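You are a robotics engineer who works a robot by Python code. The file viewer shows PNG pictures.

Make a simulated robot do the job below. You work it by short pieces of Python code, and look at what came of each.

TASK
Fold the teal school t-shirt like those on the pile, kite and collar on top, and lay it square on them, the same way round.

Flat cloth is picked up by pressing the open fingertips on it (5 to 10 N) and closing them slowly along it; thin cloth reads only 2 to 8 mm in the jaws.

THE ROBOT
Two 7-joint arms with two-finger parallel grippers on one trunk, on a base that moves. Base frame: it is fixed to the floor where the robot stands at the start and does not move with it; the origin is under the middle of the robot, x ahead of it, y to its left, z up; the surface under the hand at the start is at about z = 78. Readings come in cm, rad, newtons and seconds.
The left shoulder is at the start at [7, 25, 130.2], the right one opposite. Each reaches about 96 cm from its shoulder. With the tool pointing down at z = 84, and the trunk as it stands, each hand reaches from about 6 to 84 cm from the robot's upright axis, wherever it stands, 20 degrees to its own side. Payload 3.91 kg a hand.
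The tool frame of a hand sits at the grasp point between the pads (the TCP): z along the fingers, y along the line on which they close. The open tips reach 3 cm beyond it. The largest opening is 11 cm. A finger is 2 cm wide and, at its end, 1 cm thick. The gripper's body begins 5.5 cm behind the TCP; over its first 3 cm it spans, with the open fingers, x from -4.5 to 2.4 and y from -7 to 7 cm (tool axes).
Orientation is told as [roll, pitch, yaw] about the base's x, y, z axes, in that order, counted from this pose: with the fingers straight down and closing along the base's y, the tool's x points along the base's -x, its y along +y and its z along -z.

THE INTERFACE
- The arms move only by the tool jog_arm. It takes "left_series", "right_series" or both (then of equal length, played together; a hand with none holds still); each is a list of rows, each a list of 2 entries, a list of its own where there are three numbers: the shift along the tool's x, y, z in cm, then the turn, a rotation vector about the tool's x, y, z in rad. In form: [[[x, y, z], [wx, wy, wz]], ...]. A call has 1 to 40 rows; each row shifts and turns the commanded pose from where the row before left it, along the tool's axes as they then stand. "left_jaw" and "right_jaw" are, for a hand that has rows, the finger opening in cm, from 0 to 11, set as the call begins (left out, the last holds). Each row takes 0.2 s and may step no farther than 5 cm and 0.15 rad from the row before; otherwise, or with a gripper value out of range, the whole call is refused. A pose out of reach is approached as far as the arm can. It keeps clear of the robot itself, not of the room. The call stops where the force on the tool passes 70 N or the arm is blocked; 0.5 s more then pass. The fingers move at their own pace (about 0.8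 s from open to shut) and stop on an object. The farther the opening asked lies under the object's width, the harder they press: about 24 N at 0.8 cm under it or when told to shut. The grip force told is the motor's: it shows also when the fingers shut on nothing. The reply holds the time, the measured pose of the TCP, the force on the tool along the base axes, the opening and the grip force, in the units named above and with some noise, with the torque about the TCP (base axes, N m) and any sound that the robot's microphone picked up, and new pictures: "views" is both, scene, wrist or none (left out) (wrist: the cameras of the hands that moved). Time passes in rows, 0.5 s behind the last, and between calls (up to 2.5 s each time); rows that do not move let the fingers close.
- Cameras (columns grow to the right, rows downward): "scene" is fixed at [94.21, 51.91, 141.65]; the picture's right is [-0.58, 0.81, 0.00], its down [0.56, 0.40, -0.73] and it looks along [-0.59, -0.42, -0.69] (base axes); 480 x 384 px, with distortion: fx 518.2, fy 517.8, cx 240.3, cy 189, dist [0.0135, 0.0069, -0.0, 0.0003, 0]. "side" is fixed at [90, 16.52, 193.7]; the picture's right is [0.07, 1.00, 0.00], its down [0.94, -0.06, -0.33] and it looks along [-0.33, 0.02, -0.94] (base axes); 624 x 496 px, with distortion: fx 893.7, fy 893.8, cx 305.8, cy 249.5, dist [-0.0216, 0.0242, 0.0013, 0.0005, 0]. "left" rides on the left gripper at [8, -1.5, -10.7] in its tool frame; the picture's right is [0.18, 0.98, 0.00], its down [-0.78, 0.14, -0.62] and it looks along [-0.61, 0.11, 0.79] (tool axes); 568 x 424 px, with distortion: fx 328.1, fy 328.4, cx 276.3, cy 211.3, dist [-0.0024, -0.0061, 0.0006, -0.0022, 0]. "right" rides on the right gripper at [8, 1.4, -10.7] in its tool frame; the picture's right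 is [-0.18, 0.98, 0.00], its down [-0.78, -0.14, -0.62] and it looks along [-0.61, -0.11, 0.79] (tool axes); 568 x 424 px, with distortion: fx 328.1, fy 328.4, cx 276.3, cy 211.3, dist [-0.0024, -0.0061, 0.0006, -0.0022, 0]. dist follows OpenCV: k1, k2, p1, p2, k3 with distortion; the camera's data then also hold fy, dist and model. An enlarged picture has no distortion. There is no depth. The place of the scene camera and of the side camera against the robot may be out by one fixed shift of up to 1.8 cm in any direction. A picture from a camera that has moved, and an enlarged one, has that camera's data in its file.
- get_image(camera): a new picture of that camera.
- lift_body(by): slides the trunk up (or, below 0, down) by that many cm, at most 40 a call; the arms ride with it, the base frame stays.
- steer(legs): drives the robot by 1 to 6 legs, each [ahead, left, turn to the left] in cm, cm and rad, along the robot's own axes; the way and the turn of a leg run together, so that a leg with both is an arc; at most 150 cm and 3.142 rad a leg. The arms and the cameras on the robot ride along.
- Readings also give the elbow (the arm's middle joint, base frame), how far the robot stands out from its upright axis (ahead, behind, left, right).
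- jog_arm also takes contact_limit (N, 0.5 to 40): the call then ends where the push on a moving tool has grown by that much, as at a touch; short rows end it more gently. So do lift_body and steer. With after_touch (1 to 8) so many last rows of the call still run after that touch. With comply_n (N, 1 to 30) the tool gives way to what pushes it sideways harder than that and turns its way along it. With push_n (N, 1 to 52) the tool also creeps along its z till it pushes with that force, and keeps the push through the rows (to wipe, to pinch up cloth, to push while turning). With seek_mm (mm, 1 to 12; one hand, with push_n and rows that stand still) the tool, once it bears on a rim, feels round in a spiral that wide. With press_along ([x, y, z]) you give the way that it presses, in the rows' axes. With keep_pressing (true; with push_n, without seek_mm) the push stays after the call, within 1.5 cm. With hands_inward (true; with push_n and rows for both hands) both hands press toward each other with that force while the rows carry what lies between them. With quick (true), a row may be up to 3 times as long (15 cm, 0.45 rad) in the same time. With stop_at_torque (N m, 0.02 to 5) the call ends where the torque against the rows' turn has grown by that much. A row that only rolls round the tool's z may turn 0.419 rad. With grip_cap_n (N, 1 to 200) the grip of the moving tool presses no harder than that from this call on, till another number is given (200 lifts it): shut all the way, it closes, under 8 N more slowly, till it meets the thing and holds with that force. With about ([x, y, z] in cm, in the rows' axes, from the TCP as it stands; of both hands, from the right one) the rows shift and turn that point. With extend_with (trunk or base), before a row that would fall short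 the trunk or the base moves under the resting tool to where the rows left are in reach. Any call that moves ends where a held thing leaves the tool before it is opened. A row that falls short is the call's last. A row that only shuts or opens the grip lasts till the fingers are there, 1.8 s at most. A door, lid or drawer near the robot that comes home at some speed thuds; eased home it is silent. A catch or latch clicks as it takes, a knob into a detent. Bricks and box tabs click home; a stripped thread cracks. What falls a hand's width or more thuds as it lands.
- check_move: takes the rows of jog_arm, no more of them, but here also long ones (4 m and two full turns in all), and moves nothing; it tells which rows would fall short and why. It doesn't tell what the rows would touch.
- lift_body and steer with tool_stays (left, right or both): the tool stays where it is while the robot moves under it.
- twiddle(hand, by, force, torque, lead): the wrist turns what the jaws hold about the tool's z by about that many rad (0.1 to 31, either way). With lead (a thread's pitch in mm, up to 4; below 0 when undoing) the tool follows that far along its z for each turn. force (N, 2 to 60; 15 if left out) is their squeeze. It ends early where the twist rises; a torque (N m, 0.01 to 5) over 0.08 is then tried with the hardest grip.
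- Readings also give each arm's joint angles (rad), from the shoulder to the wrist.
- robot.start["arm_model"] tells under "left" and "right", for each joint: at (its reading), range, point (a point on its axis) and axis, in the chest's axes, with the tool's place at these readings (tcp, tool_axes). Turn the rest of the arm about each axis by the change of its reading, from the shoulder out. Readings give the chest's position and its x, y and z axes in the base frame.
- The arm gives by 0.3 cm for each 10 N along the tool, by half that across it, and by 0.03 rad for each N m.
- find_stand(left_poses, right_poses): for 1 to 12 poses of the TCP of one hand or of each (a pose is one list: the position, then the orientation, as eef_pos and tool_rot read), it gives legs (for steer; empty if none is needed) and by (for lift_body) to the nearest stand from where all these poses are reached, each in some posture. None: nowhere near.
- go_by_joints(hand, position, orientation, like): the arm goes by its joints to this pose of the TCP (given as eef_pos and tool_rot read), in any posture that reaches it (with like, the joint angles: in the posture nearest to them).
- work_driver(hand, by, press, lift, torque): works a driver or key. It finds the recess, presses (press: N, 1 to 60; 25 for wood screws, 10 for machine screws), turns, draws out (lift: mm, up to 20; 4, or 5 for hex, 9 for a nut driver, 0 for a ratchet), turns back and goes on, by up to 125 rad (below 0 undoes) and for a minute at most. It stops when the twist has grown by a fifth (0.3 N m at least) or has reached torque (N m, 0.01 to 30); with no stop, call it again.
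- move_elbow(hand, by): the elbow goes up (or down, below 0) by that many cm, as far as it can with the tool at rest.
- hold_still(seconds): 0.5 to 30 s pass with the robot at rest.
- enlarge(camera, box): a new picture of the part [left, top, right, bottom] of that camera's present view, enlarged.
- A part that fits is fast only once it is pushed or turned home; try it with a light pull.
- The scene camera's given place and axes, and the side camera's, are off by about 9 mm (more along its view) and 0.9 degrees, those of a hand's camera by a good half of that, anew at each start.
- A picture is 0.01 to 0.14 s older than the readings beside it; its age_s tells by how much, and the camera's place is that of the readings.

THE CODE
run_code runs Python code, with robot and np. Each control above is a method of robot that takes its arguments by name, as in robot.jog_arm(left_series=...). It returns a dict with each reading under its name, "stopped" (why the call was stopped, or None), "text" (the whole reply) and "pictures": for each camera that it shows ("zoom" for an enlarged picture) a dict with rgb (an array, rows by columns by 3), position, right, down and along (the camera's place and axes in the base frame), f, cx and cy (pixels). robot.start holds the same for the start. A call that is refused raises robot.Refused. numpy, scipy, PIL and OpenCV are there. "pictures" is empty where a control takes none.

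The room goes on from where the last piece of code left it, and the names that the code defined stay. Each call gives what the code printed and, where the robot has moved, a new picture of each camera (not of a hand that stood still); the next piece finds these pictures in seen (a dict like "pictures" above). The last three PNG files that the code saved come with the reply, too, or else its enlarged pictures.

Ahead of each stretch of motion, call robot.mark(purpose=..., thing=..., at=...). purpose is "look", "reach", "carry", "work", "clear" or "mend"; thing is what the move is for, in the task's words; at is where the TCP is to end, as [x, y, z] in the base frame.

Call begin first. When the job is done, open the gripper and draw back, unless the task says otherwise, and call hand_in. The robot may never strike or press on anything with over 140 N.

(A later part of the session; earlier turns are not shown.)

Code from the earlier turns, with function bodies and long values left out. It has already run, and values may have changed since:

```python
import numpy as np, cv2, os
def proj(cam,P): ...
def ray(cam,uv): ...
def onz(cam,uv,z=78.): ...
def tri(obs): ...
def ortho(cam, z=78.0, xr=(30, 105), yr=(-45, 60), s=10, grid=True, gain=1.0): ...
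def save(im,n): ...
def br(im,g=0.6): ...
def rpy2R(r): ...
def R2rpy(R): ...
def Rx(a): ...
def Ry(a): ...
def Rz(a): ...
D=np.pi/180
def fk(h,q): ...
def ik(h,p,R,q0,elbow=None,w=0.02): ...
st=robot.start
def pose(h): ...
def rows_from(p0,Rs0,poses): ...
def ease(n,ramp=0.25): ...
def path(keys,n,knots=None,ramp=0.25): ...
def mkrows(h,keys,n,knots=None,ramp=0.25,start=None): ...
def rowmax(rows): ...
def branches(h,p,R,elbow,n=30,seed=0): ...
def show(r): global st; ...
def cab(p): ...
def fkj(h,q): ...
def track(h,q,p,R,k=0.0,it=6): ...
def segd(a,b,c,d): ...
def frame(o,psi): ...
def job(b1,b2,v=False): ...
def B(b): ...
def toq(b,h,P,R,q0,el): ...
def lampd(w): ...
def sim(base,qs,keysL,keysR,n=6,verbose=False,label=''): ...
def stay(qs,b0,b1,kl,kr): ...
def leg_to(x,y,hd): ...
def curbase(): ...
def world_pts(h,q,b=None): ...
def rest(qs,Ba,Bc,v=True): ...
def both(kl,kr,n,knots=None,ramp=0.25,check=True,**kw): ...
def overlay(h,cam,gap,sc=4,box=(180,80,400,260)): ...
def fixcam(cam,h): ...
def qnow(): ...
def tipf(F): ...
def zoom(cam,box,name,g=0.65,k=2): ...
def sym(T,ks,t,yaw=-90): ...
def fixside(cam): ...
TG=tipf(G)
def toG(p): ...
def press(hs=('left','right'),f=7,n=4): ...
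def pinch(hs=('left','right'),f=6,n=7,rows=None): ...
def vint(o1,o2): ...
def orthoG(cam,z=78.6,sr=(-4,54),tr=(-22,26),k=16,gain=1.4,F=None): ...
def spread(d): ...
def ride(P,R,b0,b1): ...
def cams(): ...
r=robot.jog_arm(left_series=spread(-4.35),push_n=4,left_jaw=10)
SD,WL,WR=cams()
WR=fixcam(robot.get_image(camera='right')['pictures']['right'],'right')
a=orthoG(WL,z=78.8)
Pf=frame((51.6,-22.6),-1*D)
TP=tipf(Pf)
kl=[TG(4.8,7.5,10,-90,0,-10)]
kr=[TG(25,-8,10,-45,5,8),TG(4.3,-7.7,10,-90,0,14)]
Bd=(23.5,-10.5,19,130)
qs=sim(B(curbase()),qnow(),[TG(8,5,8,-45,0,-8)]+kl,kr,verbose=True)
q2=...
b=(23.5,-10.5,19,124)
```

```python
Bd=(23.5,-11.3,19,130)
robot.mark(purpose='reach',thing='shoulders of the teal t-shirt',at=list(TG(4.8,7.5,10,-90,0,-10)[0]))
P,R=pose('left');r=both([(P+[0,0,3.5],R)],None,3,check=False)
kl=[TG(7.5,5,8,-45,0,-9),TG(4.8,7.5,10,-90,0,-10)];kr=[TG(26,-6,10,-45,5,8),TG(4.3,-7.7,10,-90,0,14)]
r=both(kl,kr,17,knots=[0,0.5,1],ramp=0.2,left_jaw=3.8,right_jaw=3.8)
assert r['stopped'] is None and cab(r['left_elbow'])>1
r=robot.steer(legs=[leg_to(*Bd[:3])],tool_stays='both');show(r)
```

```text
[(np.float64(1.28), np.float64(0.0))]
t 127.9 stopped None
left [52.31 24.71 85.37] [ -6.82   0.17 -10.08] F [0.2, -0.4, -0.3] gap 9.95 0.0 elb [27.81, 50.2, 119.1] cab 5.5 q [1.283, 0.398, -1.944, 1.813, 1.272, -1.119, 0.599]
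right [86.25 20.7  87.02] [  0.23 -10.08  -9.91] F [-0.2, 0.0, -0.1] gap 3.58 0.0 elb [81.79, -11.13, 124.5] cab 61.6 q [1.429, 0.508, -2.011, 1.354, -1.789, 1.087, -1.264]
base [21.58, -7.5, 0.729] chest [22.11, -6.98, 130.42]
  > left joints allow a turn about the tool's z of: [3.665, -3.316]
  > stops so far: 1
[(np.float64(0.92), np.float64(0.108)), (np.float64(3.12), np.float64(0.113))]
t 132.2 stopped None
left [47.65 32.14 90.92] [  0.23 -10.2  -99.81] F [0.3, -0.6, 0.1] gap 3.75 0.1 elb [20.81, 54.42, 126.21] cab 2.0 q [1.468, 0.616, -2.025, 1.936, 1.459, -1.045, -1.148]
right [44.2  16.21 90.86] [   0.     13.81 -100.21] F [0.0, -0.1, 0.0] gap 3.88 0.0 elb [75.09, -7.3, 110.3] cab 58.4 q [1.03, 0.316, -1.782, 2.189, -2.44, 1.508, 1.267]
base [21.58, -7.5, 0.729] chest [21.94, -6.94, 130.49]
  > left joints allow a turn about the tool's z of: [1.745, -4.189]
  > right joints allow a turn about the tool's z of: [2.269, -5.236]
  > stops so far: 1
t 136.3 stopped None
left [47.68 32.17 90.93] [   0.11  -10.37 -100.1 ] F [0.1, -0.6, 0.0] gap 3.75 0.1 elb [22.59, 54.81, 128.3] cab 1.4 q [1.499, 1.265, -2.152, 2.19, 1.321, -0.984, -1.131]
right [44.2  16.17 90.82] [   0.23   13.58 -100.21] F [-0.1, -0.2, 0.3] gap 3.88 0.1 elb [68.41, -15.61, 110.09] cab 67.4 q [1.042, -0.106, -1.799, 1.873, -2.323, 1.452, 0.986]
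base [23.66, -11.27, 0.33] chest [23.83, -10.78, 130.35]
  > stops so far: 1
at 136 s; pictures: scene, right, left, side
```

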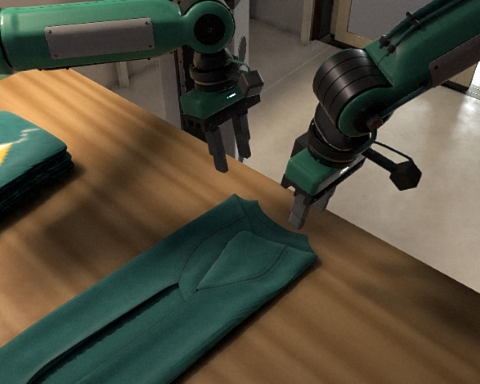

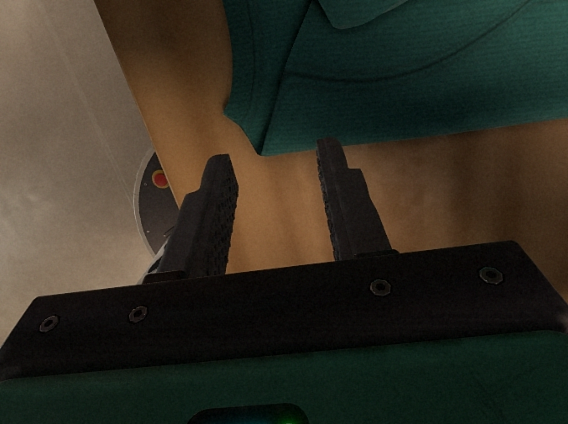

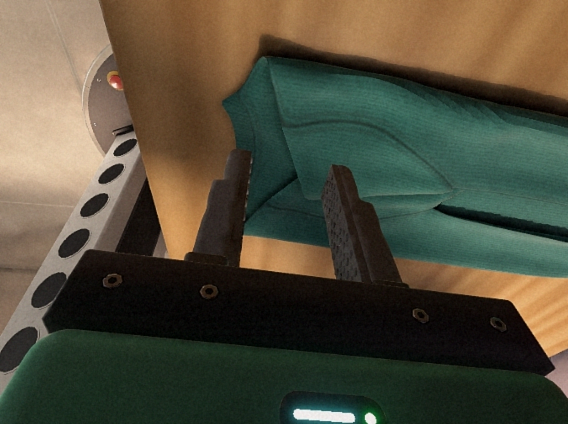

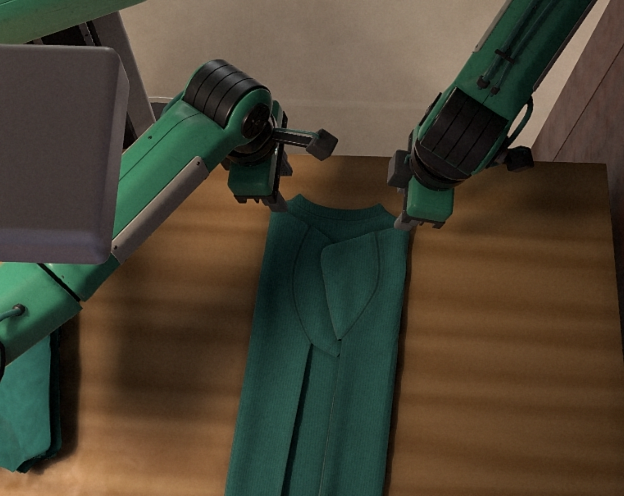

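```python
SD,WL,WR=cams()
kw=dict(z=78.7,sr=(-3,20),tr=(-13,13),k=20)
save(np.hstack([orthoG(WL,**kw),orthoG(WR,gain=2,**kw),orthoG(SD,**kw)]),'z3.png')
```

```text
at 136 s; pictures: z3.png
```

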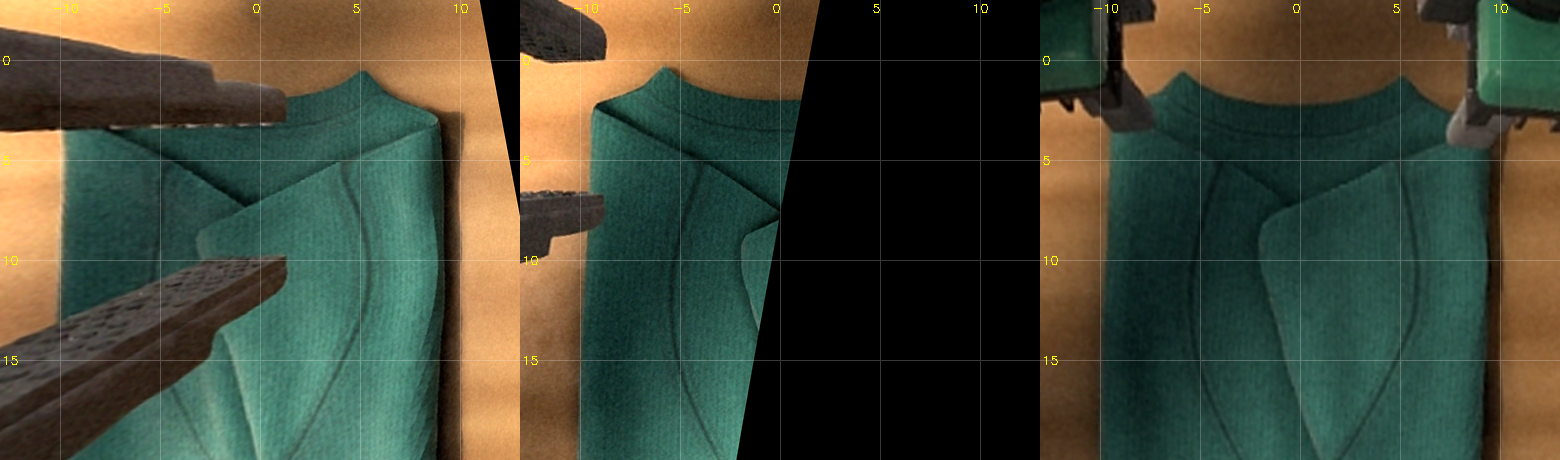

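```python
robot.mark(purpose='reach',thing='shoulders of the teal t-shirt',at=list(TG(4.8,7.1,0,-90,0,-10)[0]))
r=robot.lift_body(by=-6);show(r)
r=both([TG(4.8,7.1,0.7,-90,0,-10)],[TG(4.45,-7.6,0.75,-90,0,13)],4)
r=press()
assert min(st['left_contact_force'][2],st['right_contact_force'][2])>3.5
robot.mark(purpose='work',thing='pinch up the shoulders of the teal t-shirt',at=list(pose('left')[0]))
r=pinch()
```

```text
t 137.7 stopped None
left [47.68 32.19 85.03] [   0.11  -10.37 -100.1 ] F [-0.2, -0.7, -0.2] gap 3.75 0.0 elb [22.5, 54.81, 122.39] cab 1.5 q [1.515, 1.267, -2.162, 2.194, 1.325, -0.984, -1.131]
right [44.15 16.2  84.91] [   0.23   13.58 -100.21] F [0.0, -0.1, 0.0] gap 3.88 0.0 elb [68.4, -15.61, 104.02] cab 67.4 q [1.045, -0.106, -1.796, 1.874, -2.318, 1.456, 0.988]
base [23.66, -11.26, 0.33] chest [23.79, -10.76, 124.2]
  > stops so far: 1
[(np.float64(1.0), np.float64(0.002)), (np.float64(0.95), np.float64(0.003))]
t 139.1 stopped None
left [47.52 31.72 81.6 ] [   0.    -10.08 -100.1 ] F [0.0, -0.7, 0.4] gap 3.75 0.0 elb [24.3, 54.68, 121.01] cab 1.4 q [1.438, 1.216, -2.175, 2.147, 1.257, -0.92, -1.089]
right [44.53 16.18 81.66] [  -0.23   13.12 -100.32] F [0.0, 0.1, 0.2] gap 3.58 0.0 elb [67.9, -16.18, 102.72] cab 68.0 q [1.011, -0.096, -1.834, 1.82, -2.347, 1.4, 0.962]
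base [23.66, -11.26, 0.33] chest [23.81, -10.75, 124.21]
  > left joints allow a turn about the tool's z of: [1.92, -4.014]
  > right joints allow a turn about the tool's z of: [2.618, -4.363]
  > stops so far: 1
t 140.1 stopped None
left [47.53 31.68 81.32] [   0.29  -10.03 -100.1 ] F [-0.1, 0.3, 6.6] gap 3.75 0.0 elb [24.39, 54.61, 120.88] cab 1.5 q [1.429, 1.213, -2.175, 2.142, 1.246, -0.909, -1.086]
right [44.5  16.25 81.33] [  0.11  12.89 -99.69] F [0.0, -2.0, 8.4] gap 3.58 0.3 elb [67.78, -16.11, 102.7] cab 67.9 q [1.009, -0.101, -1.84, 1.808, -2.347, 1.395, 0.949]
base [23.66, -11.26, 0.33] chest [23.78, -10.83, 124.19]
  > left_mean force: [-0.24, 0.0, 4.12]
  > right_mean force: [0.37, -0.33, 3.61]
  > left joints allow a turn about the tool's z of: [1.92, -4.014]
  > right joints allow a turn about the tool's z of: [2.618, -4.363]
  > stops so far: 1
t 143.9 stopped None
left [47.6  31.64 81.36] [   0.17  -10.08 -100.1 ] F [1.1, -0.2, 5.7] gap 0.3 8.3 elb [24.52, 54.59, 120.9] cab 1.5 q [1.426, 1.213, -2.169, 2.142, 1.251, -0.913, -1.087]
right [44.53 16.26 81.34] [  0.11  13.12 -99.87] F [0.4, -0.2, 6.5] gap 0.33 7.5 elb [67.8, -16.09, 102.62] cab 67.9 q [1.007, -0.099, -1.84, 1.81, -2.353, 1.395, 0.955]
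base [23.66, -11.26, 0.33] chest [23.8, -10.82, 124.17]
  > left_mean force: [1.01, -0.45, 6.28]
  > right_mean force: [0.71, -0.58, 6.12]
  > left joints allow a turn about the tool's z of: [1.92, -4.014]
  > right joints allow a turn about the tool's z of: [2.618, -4.363]
  > stops so far: 1
at 144 s; pictures: scene, right, left, side
```

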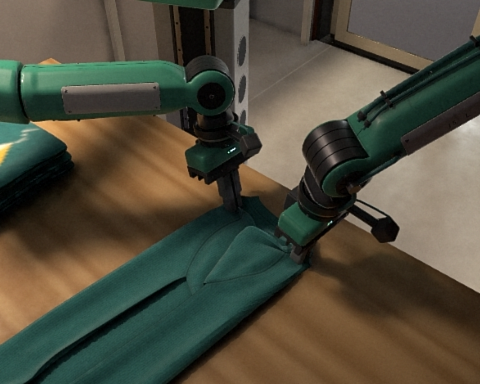

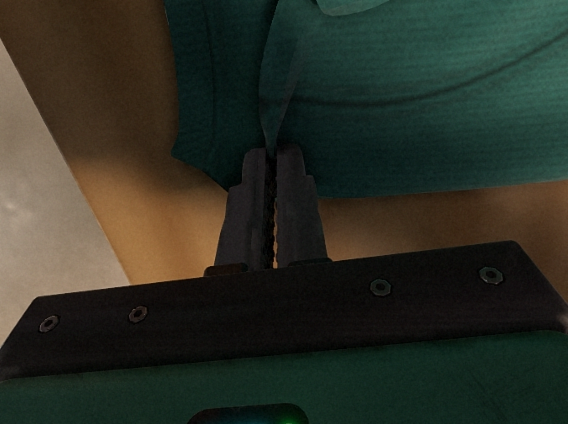

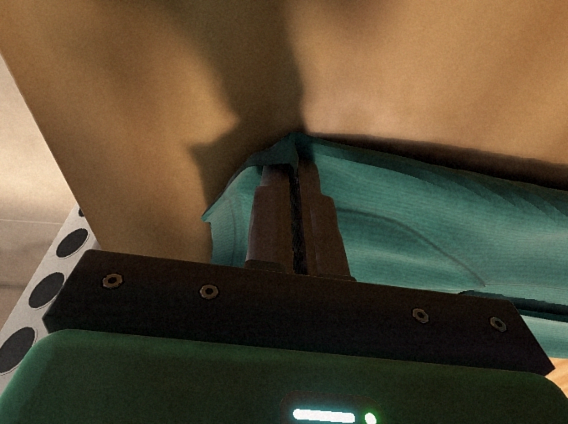

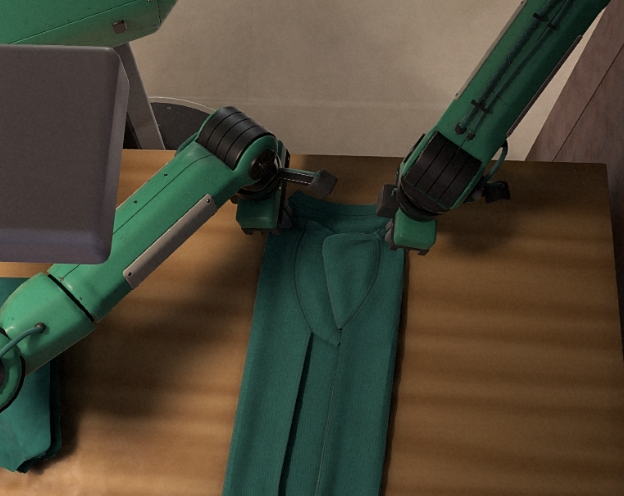

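```python
zoom('left',[180,100,380,250],'z1.png',0.5);zoom('right',[150,40,380,220],'z2.png',0.45);zoom('scene',[190,170,330,290],'z3.png',0.5)
SD,WL,WR=cams()
print('collar tips',toG(onz(WR,(171,154),78.3)),toG(onz(WL,(201,218),78.3)),'V',toG(onz(SD,(340,329),79)))
```

```text
collar tips [-0.38 -6.22 78.3 ] [ 0.78  2.78 78.3 ] V [19.12  1.48 79.  ]
at 144 s; pictures: z1.png, z2.png, z3.png
```

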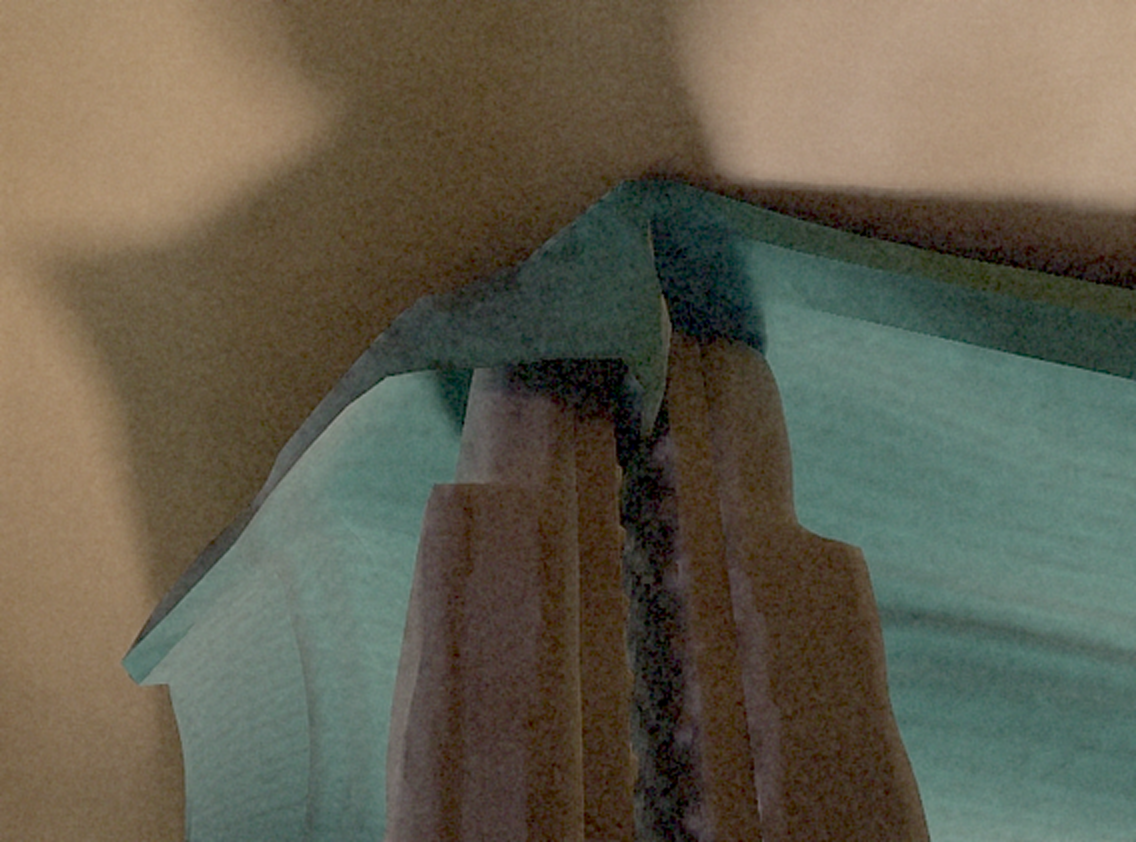

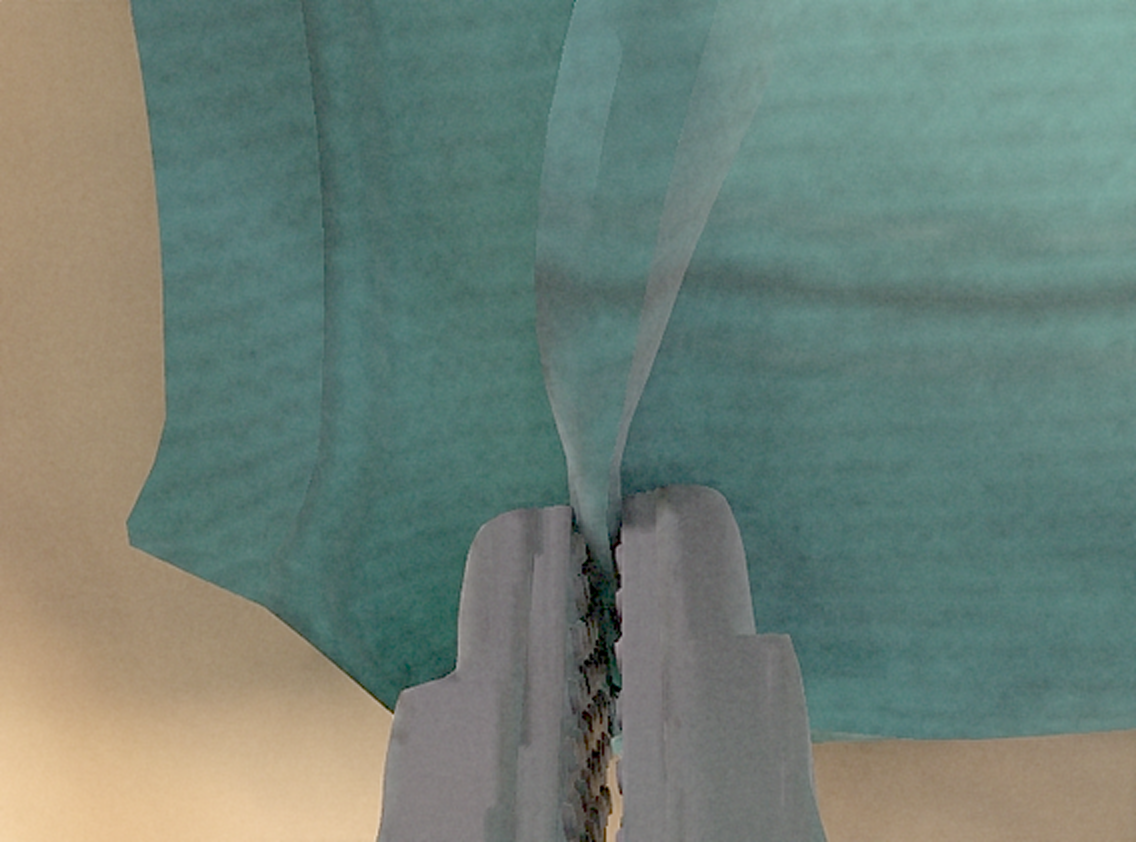

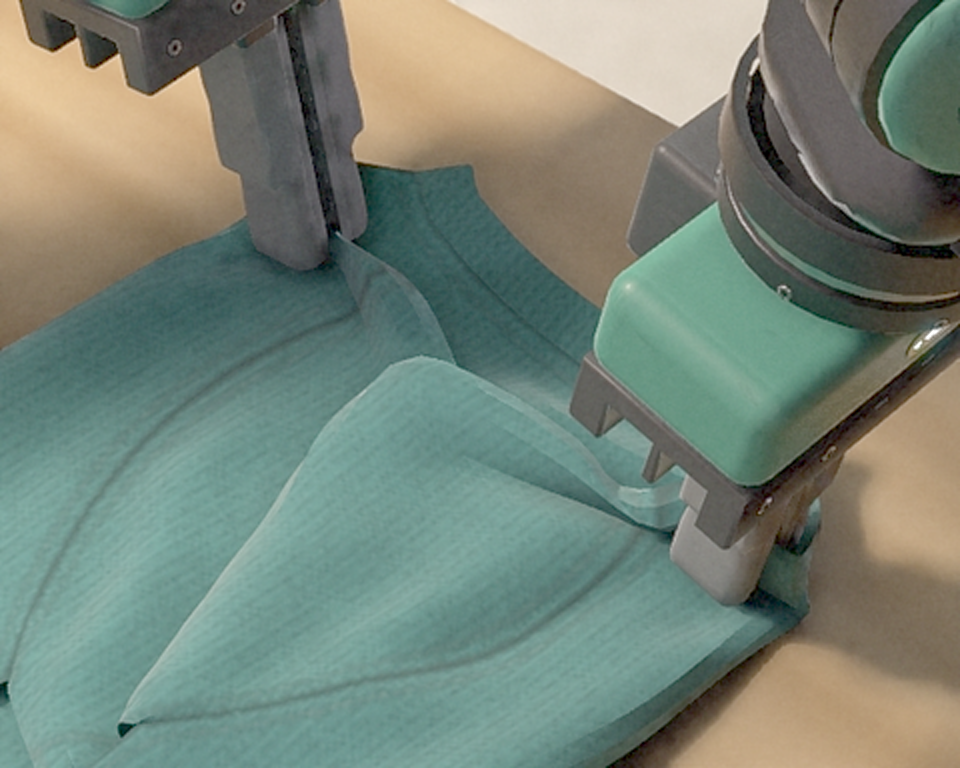

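```python
kl=[TG(6,7.1,2.5,-90,0,-10),TG(11,7.1,8,-90,0,-10)];kr=[TG(5.7,-7.6,2.5,-90,0,13),TG(10.7,-7.7,8,-90,0,13)]
robot.mark(purpose='work',thing='fold the teal t-shirt in half, collar onto the hem',at=list(TG(43.5,6.5,3,-90,5,-10)[0]))
r=both(kl,kr,8,ramp=0.35,left_jaw=0,right_jaw=0,grip_cap_n=20)
```

```text
[(np.float64(1.63), np.float64(0.002)), (np.float64(1.63), np.float64(0.002))]
t 146.4 stopped None
left [53.64 30.71 88.72] [  -0.17   -9.8  -100.04] F [-0.4, -1.1, 0.2] gap 0.25 24.2 elb [27.59, 54.41, 123.3] cab 1.4 q [1.56, 1.143, -2.07, 2.136, 1.442, -1.068, -1.093]
right [50.56 14.96 88.68] [  0.11  13.12 -99.98] F [0.2, 0.2, 0.0] gap 0.28 24.3 elb [71.89, -19.11, 107.31] cab 70.5 q [1.134, 0.005, -1.707, 1.918, -2.206, 1.45, 0.88]
base [23.66, -11.26, 0.33] chest [23.88, -10.76, 124.41]
  > left joints allow a turn about the tool's z of: [1.92, -4.014]
  > right joints allow a turn about the tool's z of: [2.793, -4.189]
  > stops so far: 1
at 146 s; pictures: scene, right, left, side
```

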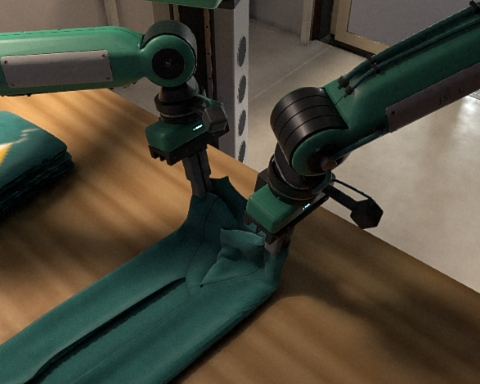

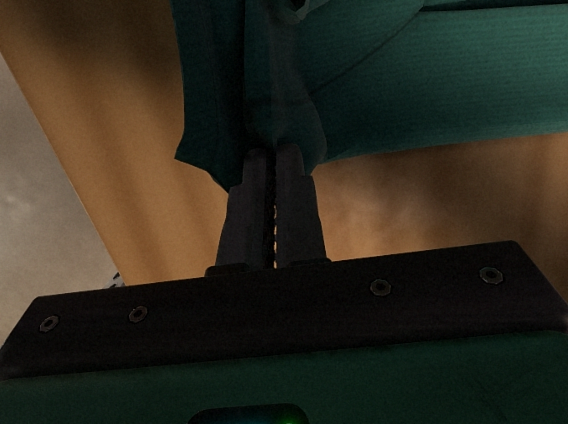

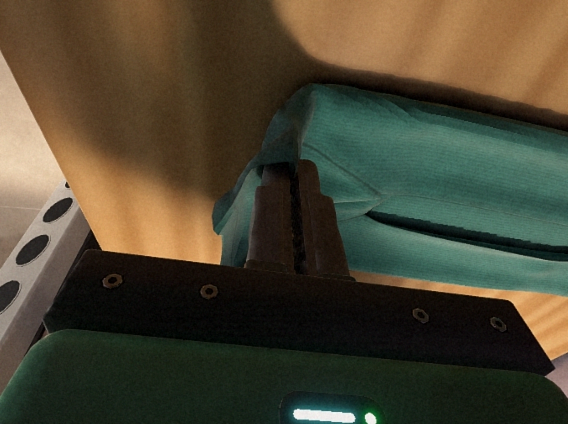

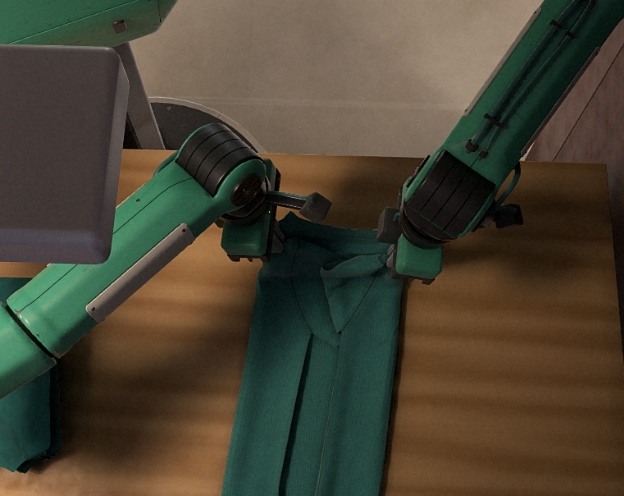

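```python
zoom('scene',[160,160,330,320],'z1.png',0.5);zoom('side',[240,190,440,350],'z2.png',0.5)
```

```text
at 146 s; pictures: z1.png, z2.png
```

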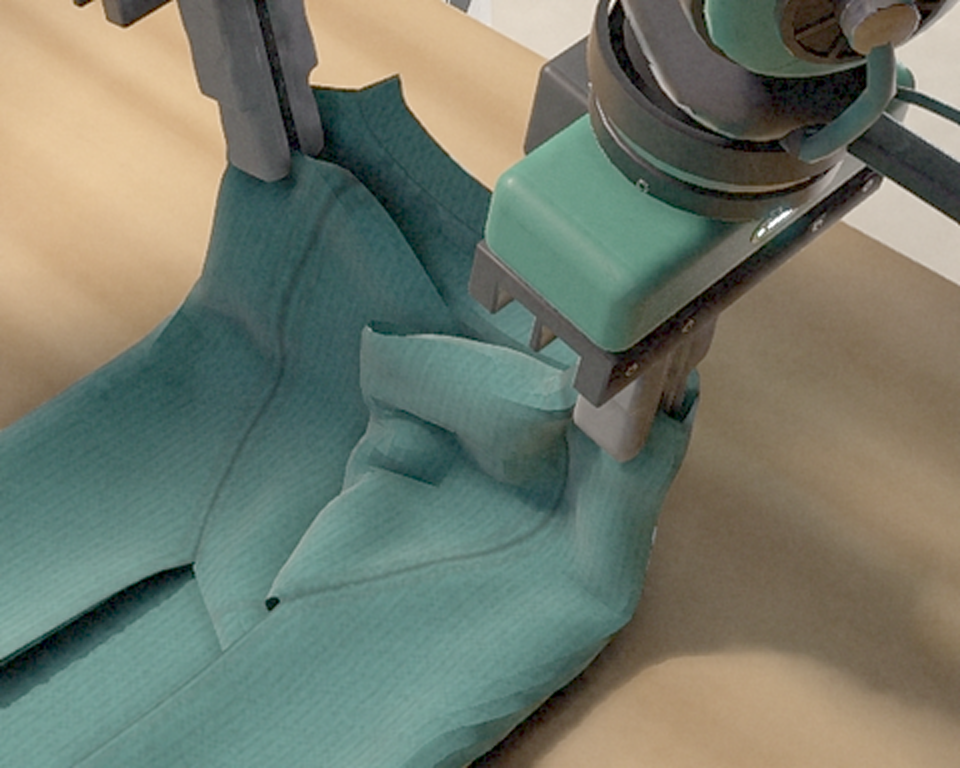

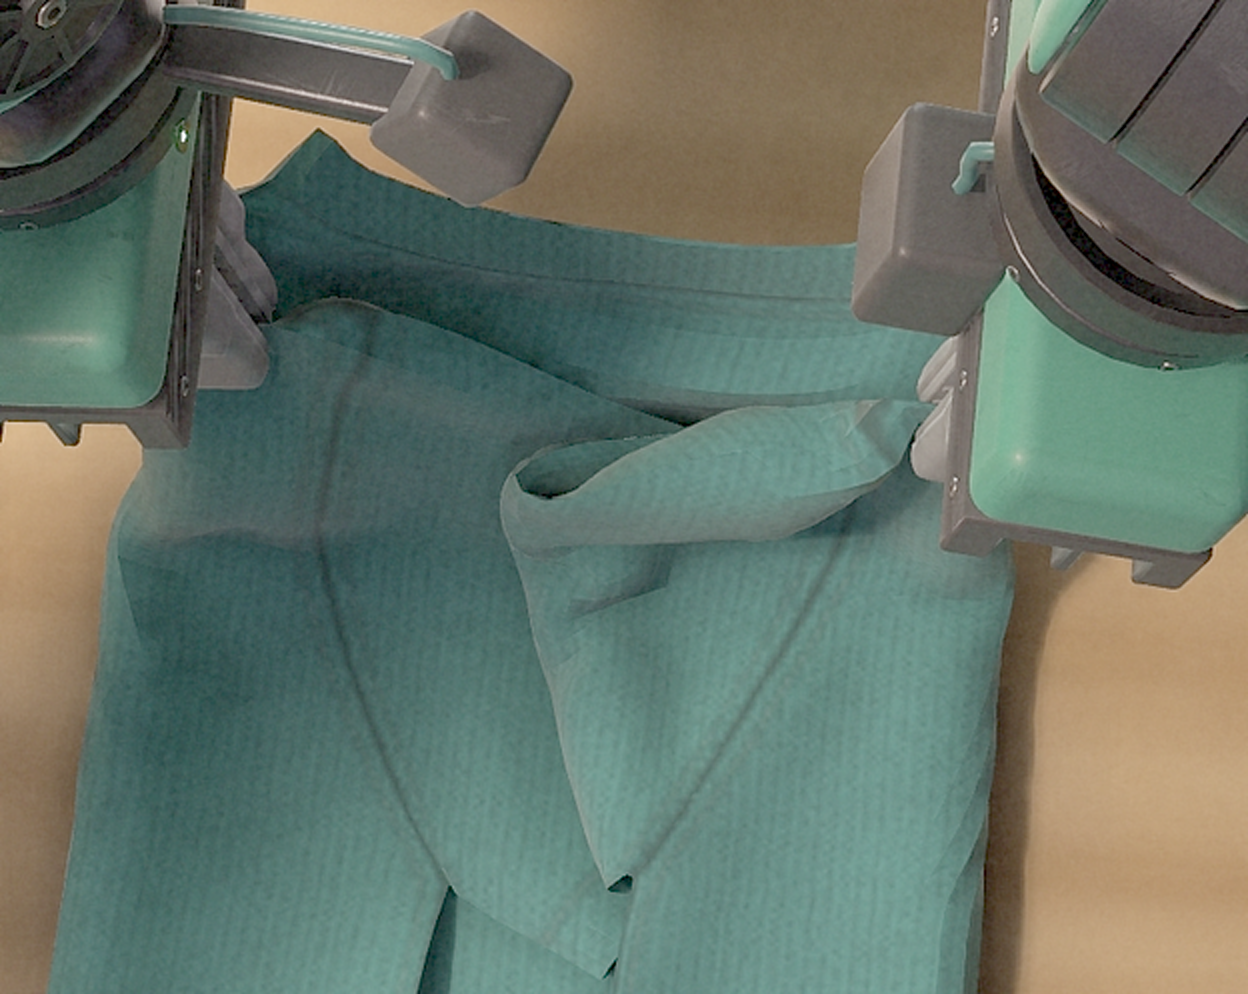

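```python
ks=[(17,14,0,-0.35),(24.5,18,0,-0.5),(32,14.5,2,-0.65),(38.5,8.5,4,-0.8),(43,3.5,5,-0.85)]
kl=[TG(s+0.17,c+7.35,h,-90,f,-10) for s,h,f,c in ks];kr=[TG(s-0.17,c-7.35,h,-90,f,13) for s,h,f,c in ks]
sim(B(curbase()),qnow(),kl,kr)
r=both(kl,kr,22,ramp=0.2)
```

```text
{'errL': 0.0, 'errR': 0.0, 'cab': 1.3, 'arm': 15.9, 'lamp': 43.7, 'low': 21.1}
[(np.float64(2.32), np.float64(0.009)), (np.float64(2.32), np.float64(0.009))]
t 151.3 stopped None
left [84.97 24.59 84.36] [  4.98 -10.08 -99.87] F [-0.4, -0.7, 0.0] gap 0.25 24.3 elb [51.8, 40.81, 117.59] cab 12.6 q [1.403, 0.429, -1.868, 1.18, 1.73, -1.045, -1.367]
right [81.85  8.89 84.26] [   4.58   12.66 -100.21] F [-0.3, 0.5, 0.6] gap 0.28 23.9 elb [75.6, -31.41, 109.69] cab 82.5 q [1.182, 0.33, -1.581, 1.491, -2.053, 1.199, 0.171]
base [23.66, -11.26, 0.33] chest [24.09, -10.89, 124.33]
  > left joints allow a turn about the tool's z of: [1.571, -4.538]
  > right joints allow a turn about the tool's z of: [3.316, -3.316]
  > stops so far: 1
at 151 s; pictures: scene, right, left, side
```

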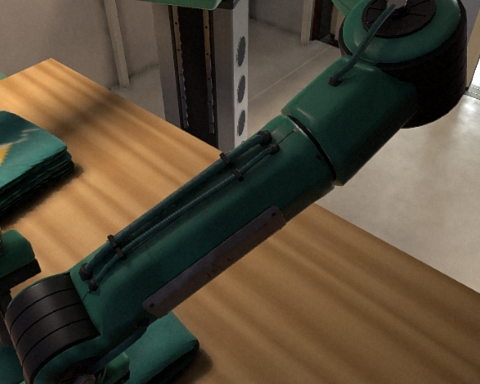

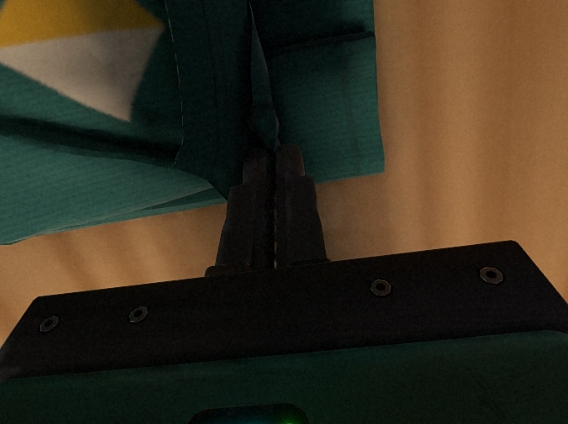

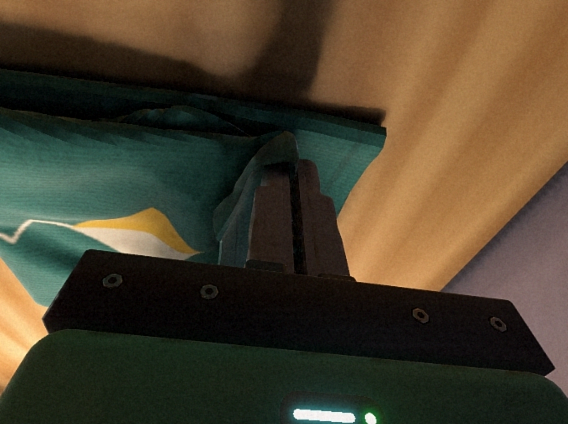

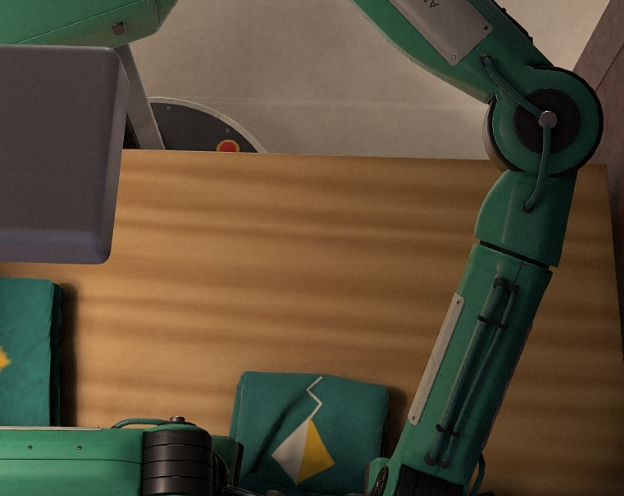

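```python
SD,WL,WR=cams()
for n,c,p,z in (('fold',SD,(243,372),79.5),('fold',SD,(320,375),79.5),('fold',SD,(387,387),79.5),('redge',SD,(231,430),79.2),('ledge',SD,(381,450),79.2),('kitetop',SD,(298,485),80.3),('kitefoot',SD,(310,418),80.3),('tail',SD,(322,377),80),('hemR',WR,(384,171),78.5),('hem',WR,(373,2),78.5),('hemL',WL,(386,128),78.5),('lbottom',WL,(2,68),78.4)):
    print(n,toG(onz(c,p,z)))
zoom('side',[210,350,410,496],'z1.png',0.55);zoom('left',[0,50,400,320],'z2.png',0.5);zoom('right',[0,0,400,270],'z3.png',0.45)
```

```text
fold [ 26.18 -10.25  79.5 ]
fold [25.5  -0.48 79.5 ]
fold [26.11  8.1  79.5 ]
redge [ 33.54 -10.81  79.2 ]
ledge [33.96  7.99 79.2 ]
kitetop [39.34 -1.74 80.3 ]
kitefoot [31.16 -1.15 80.3 ]
tail [25.83 -0.2  80.  ]
hemR [ 48.9  -10.87  78.5 ]
hem [48.9  -2.28 78.5 ]
hemL [48.48  8.05 78.5 ]
lbottom [30.28  8.25 78.4 ]
at 151 s; pictures: z1.png, z2.png, z3.png
```

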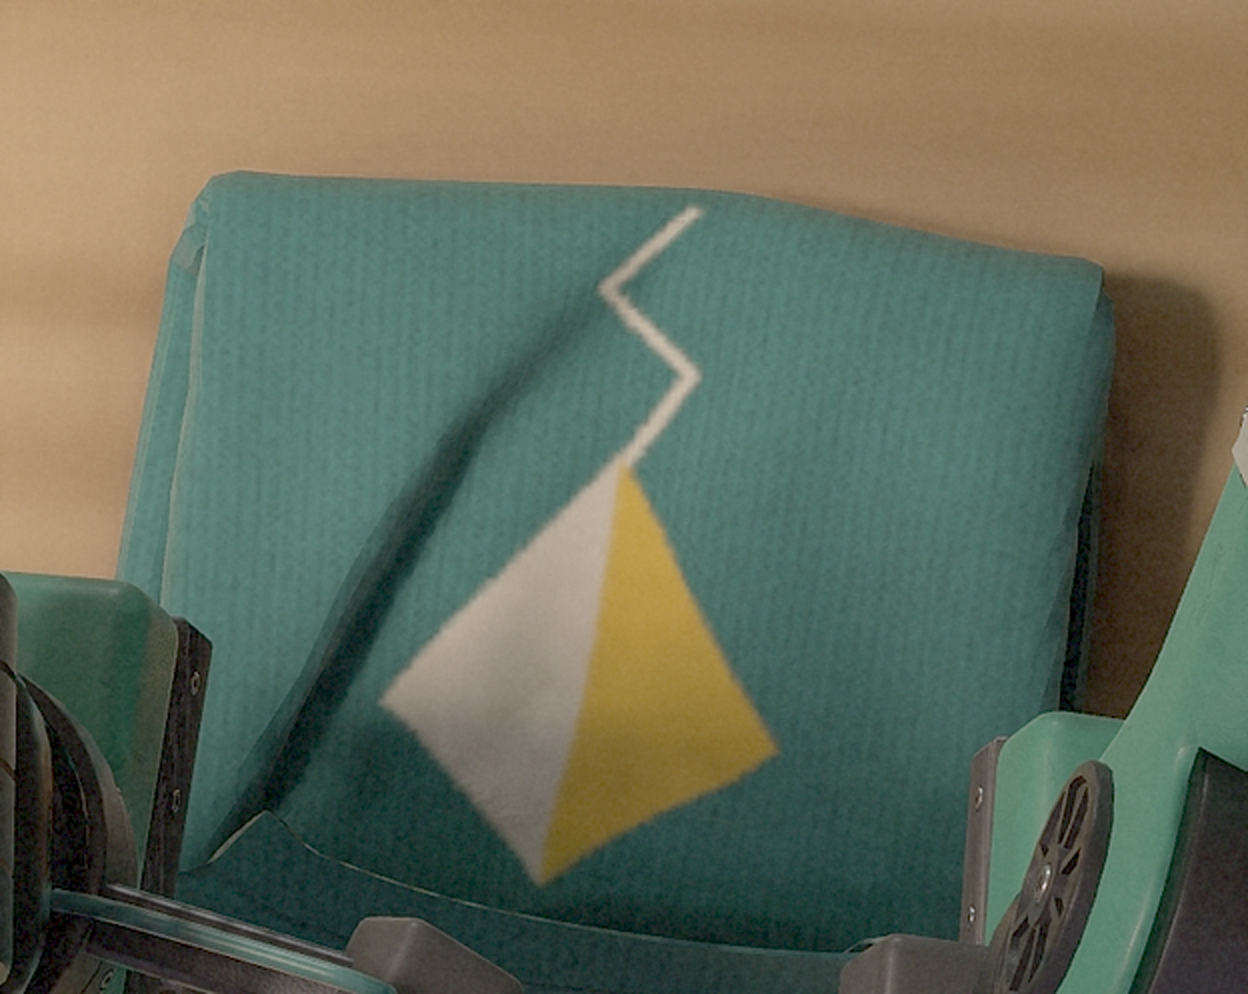

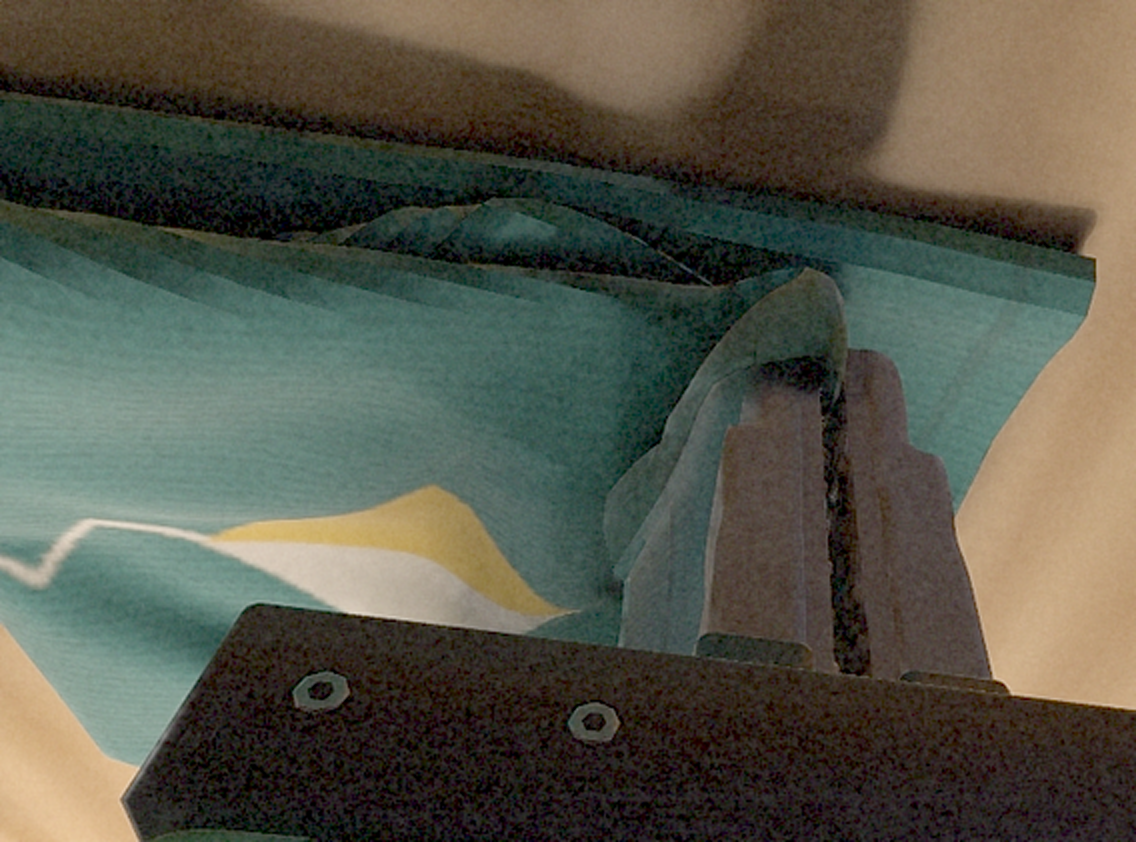

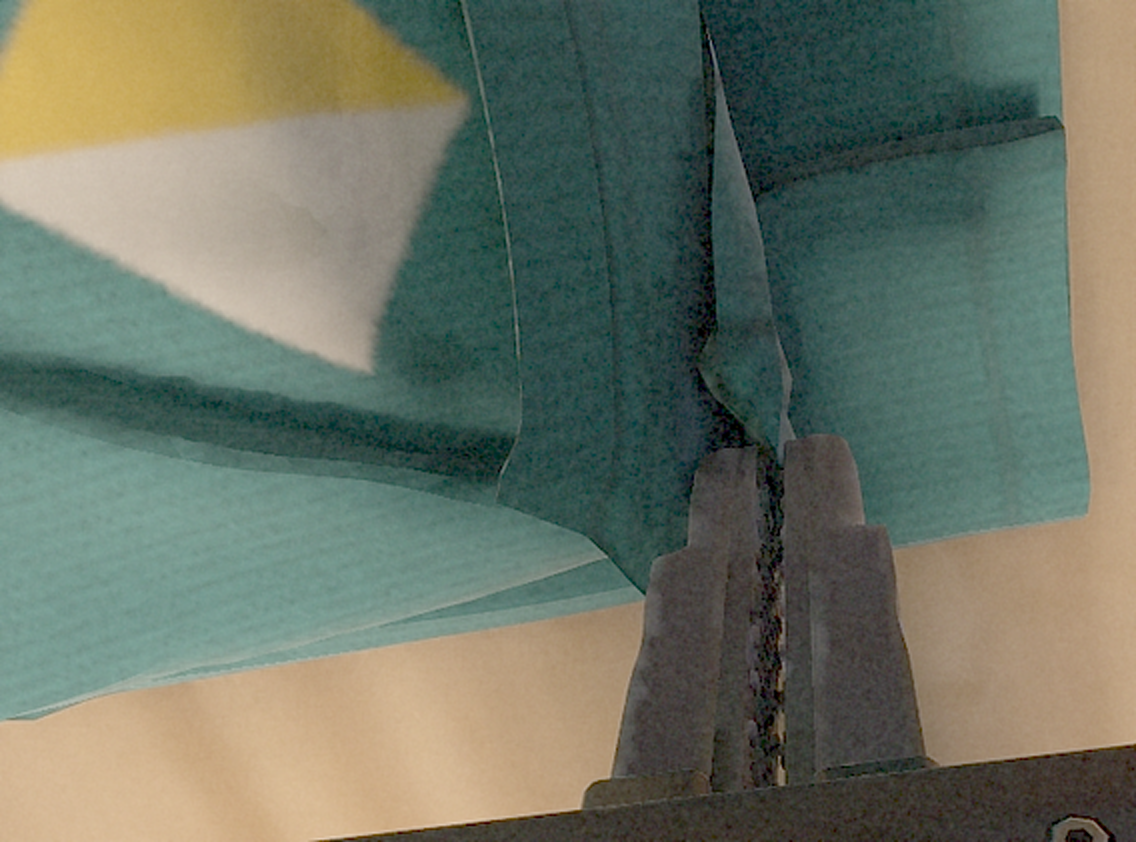

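```python
def pair(ks,w=7.35,T=None,ll=-10,lr=13):
    T=T or TG
    return [T(s,c+w,h,-90,f,ll) for s,h,f,c in ks],[T(s,c-w,h,-90,f,lr) for s,h,f,c in ks]
kl,kr=pair([(44.5,2.4,3,-1.1)])
r=both(kl,kr,3,check=False)
kl,kr=pair([(47,2.8,6,-1.1),(49.5,5,12,-1.1),(48.5,8.5,12,-1.1)])
robot.mark(purpose='clear',thing='collar of the teal t-shirt',at=list(kl[-1][0]))
r=both(kl,kr,8,ramp=0.25,left_jaw=2.2,right_jaw=2.2)
```

```text
[(np.float64(0.65), np.float64(0.013)), (np.float64(0.74), np.float64(0.011))]
t 153.1 stopped None
left [86.37 24.02 83.38] [  2.98 -10.03 -99.92] F [-0.4, -0.8, 0.2] gap 0.25 24.1 elb [53.4, 38.6, 117.01] cab 14.6 q [1.391, 0.361, -1.878, 1.068, 1.775, -1.077, -1.419]
right [83.55  8.47 83.3 ] [   3.32   13.01 -100.04] F [-0.3, 0.2, 0.9] gap 0.28 23.6 elb [75.39, -31.6, 109.38] cab 82.7 q [1.169, 0.333, -1.571, 1.431, -2.016, 1.168, 0.096]
base [23.66, -11.26, 0.33] chest [24.1, -10.91, 124.38]
  > left joints allow a turn about the tool's z of: [1.571, -4.538]
  > right joints allow a turn about the tool's z of: [3.491, -3.142]
  > stops so far: 1
[(np.float64(1.56), np.float64(0.047)), (np.float64(1.57), np.float64(0.047))]
t 155.3 stopped None
left [89.86 23.49 89.39] [  11.8   -10.08 -100.04] F [0.3, -0.6, -0.1] gap 2.15 0.3 elb [53.21, 39.5, 119.7] cab 13.8 q [1.457, 0.386, -1.833, 1.124, 1.744, -1.009, -1.37]
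right [87.15  7.8  89.35] [ 11.8   13.18 -99.69] F [-0.2, -0.1, 0.0] gap 2.17 0.0 elb [76.7, -32.2, 113.0] cab 83.2 q [1.264, 0.36, -1.566, 1.487, -2.089, 1.237, 0.154]
base [23.66, -11.26, 0.33] chest [24.12, -10.92, 124.43]
  > left joints allow a turn about the tool's z of: [1.571, -4.712]
  > right joints allow a turn about the tool's z of: [3.316, -3.316]
  > stops so far: 1
at 155 s; pictures: scene, right, left, side
```

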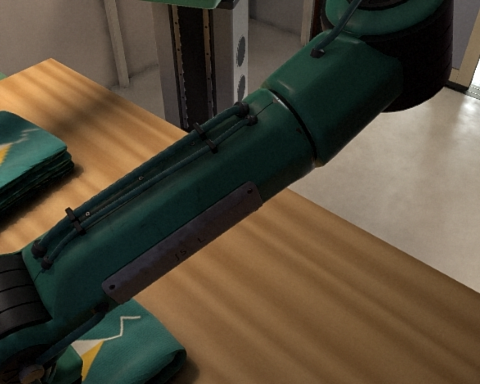

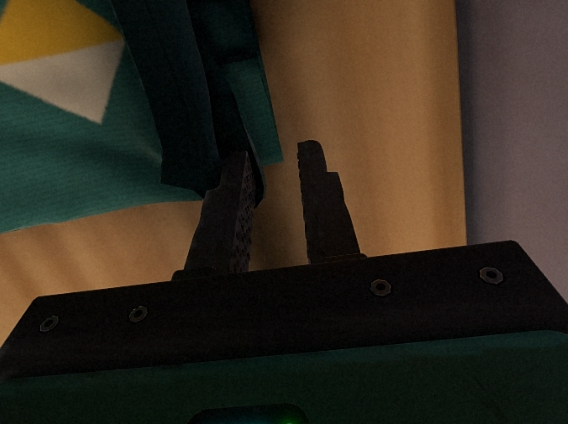

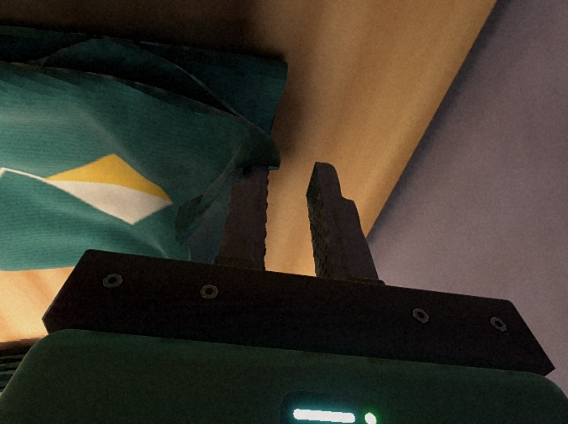

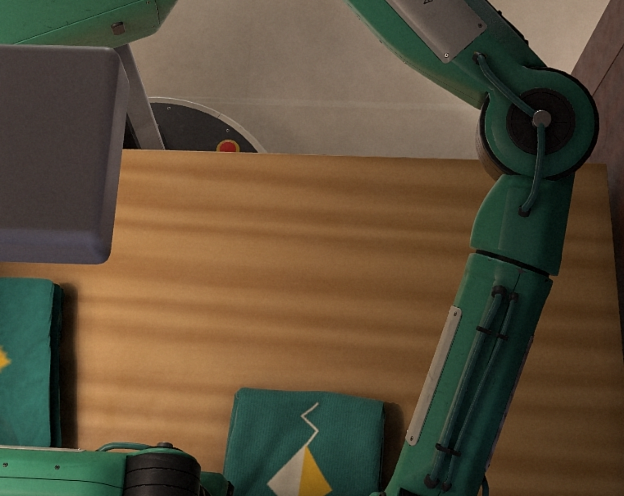

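```python
zoom('left',[100,40,360,280],'z1.png',0.42);zoom('right',[90,20,340,240],'z2.png',0.35)
SD,WL,WR=cams()
for n,c,p,z in (('fold',SD,(240,388),79.5),('fold',SD,(320,392),79.5),('fold',SD,(383,402),79.5),('kitefoot',SD,(306,444),80.5),('hemR',WR,(283,161),78.5),('hemL',WL,(287,63),78.5)):
    print(n,toG(onz(c,p,z)))
```

```text
fold [ 28.25 -10.36  79.5 ]
fold [27.66 -0.26 79.5 ]
fold [28.06  7.74 79.5 ]
kitefoot [34.4 -1.3 80.5]
hemR [ 49.94 -10.71  78.5 ]
hemL [49.63  8.09 78.5 ]
at 155 s; pictures: z1.png, z2.png
```

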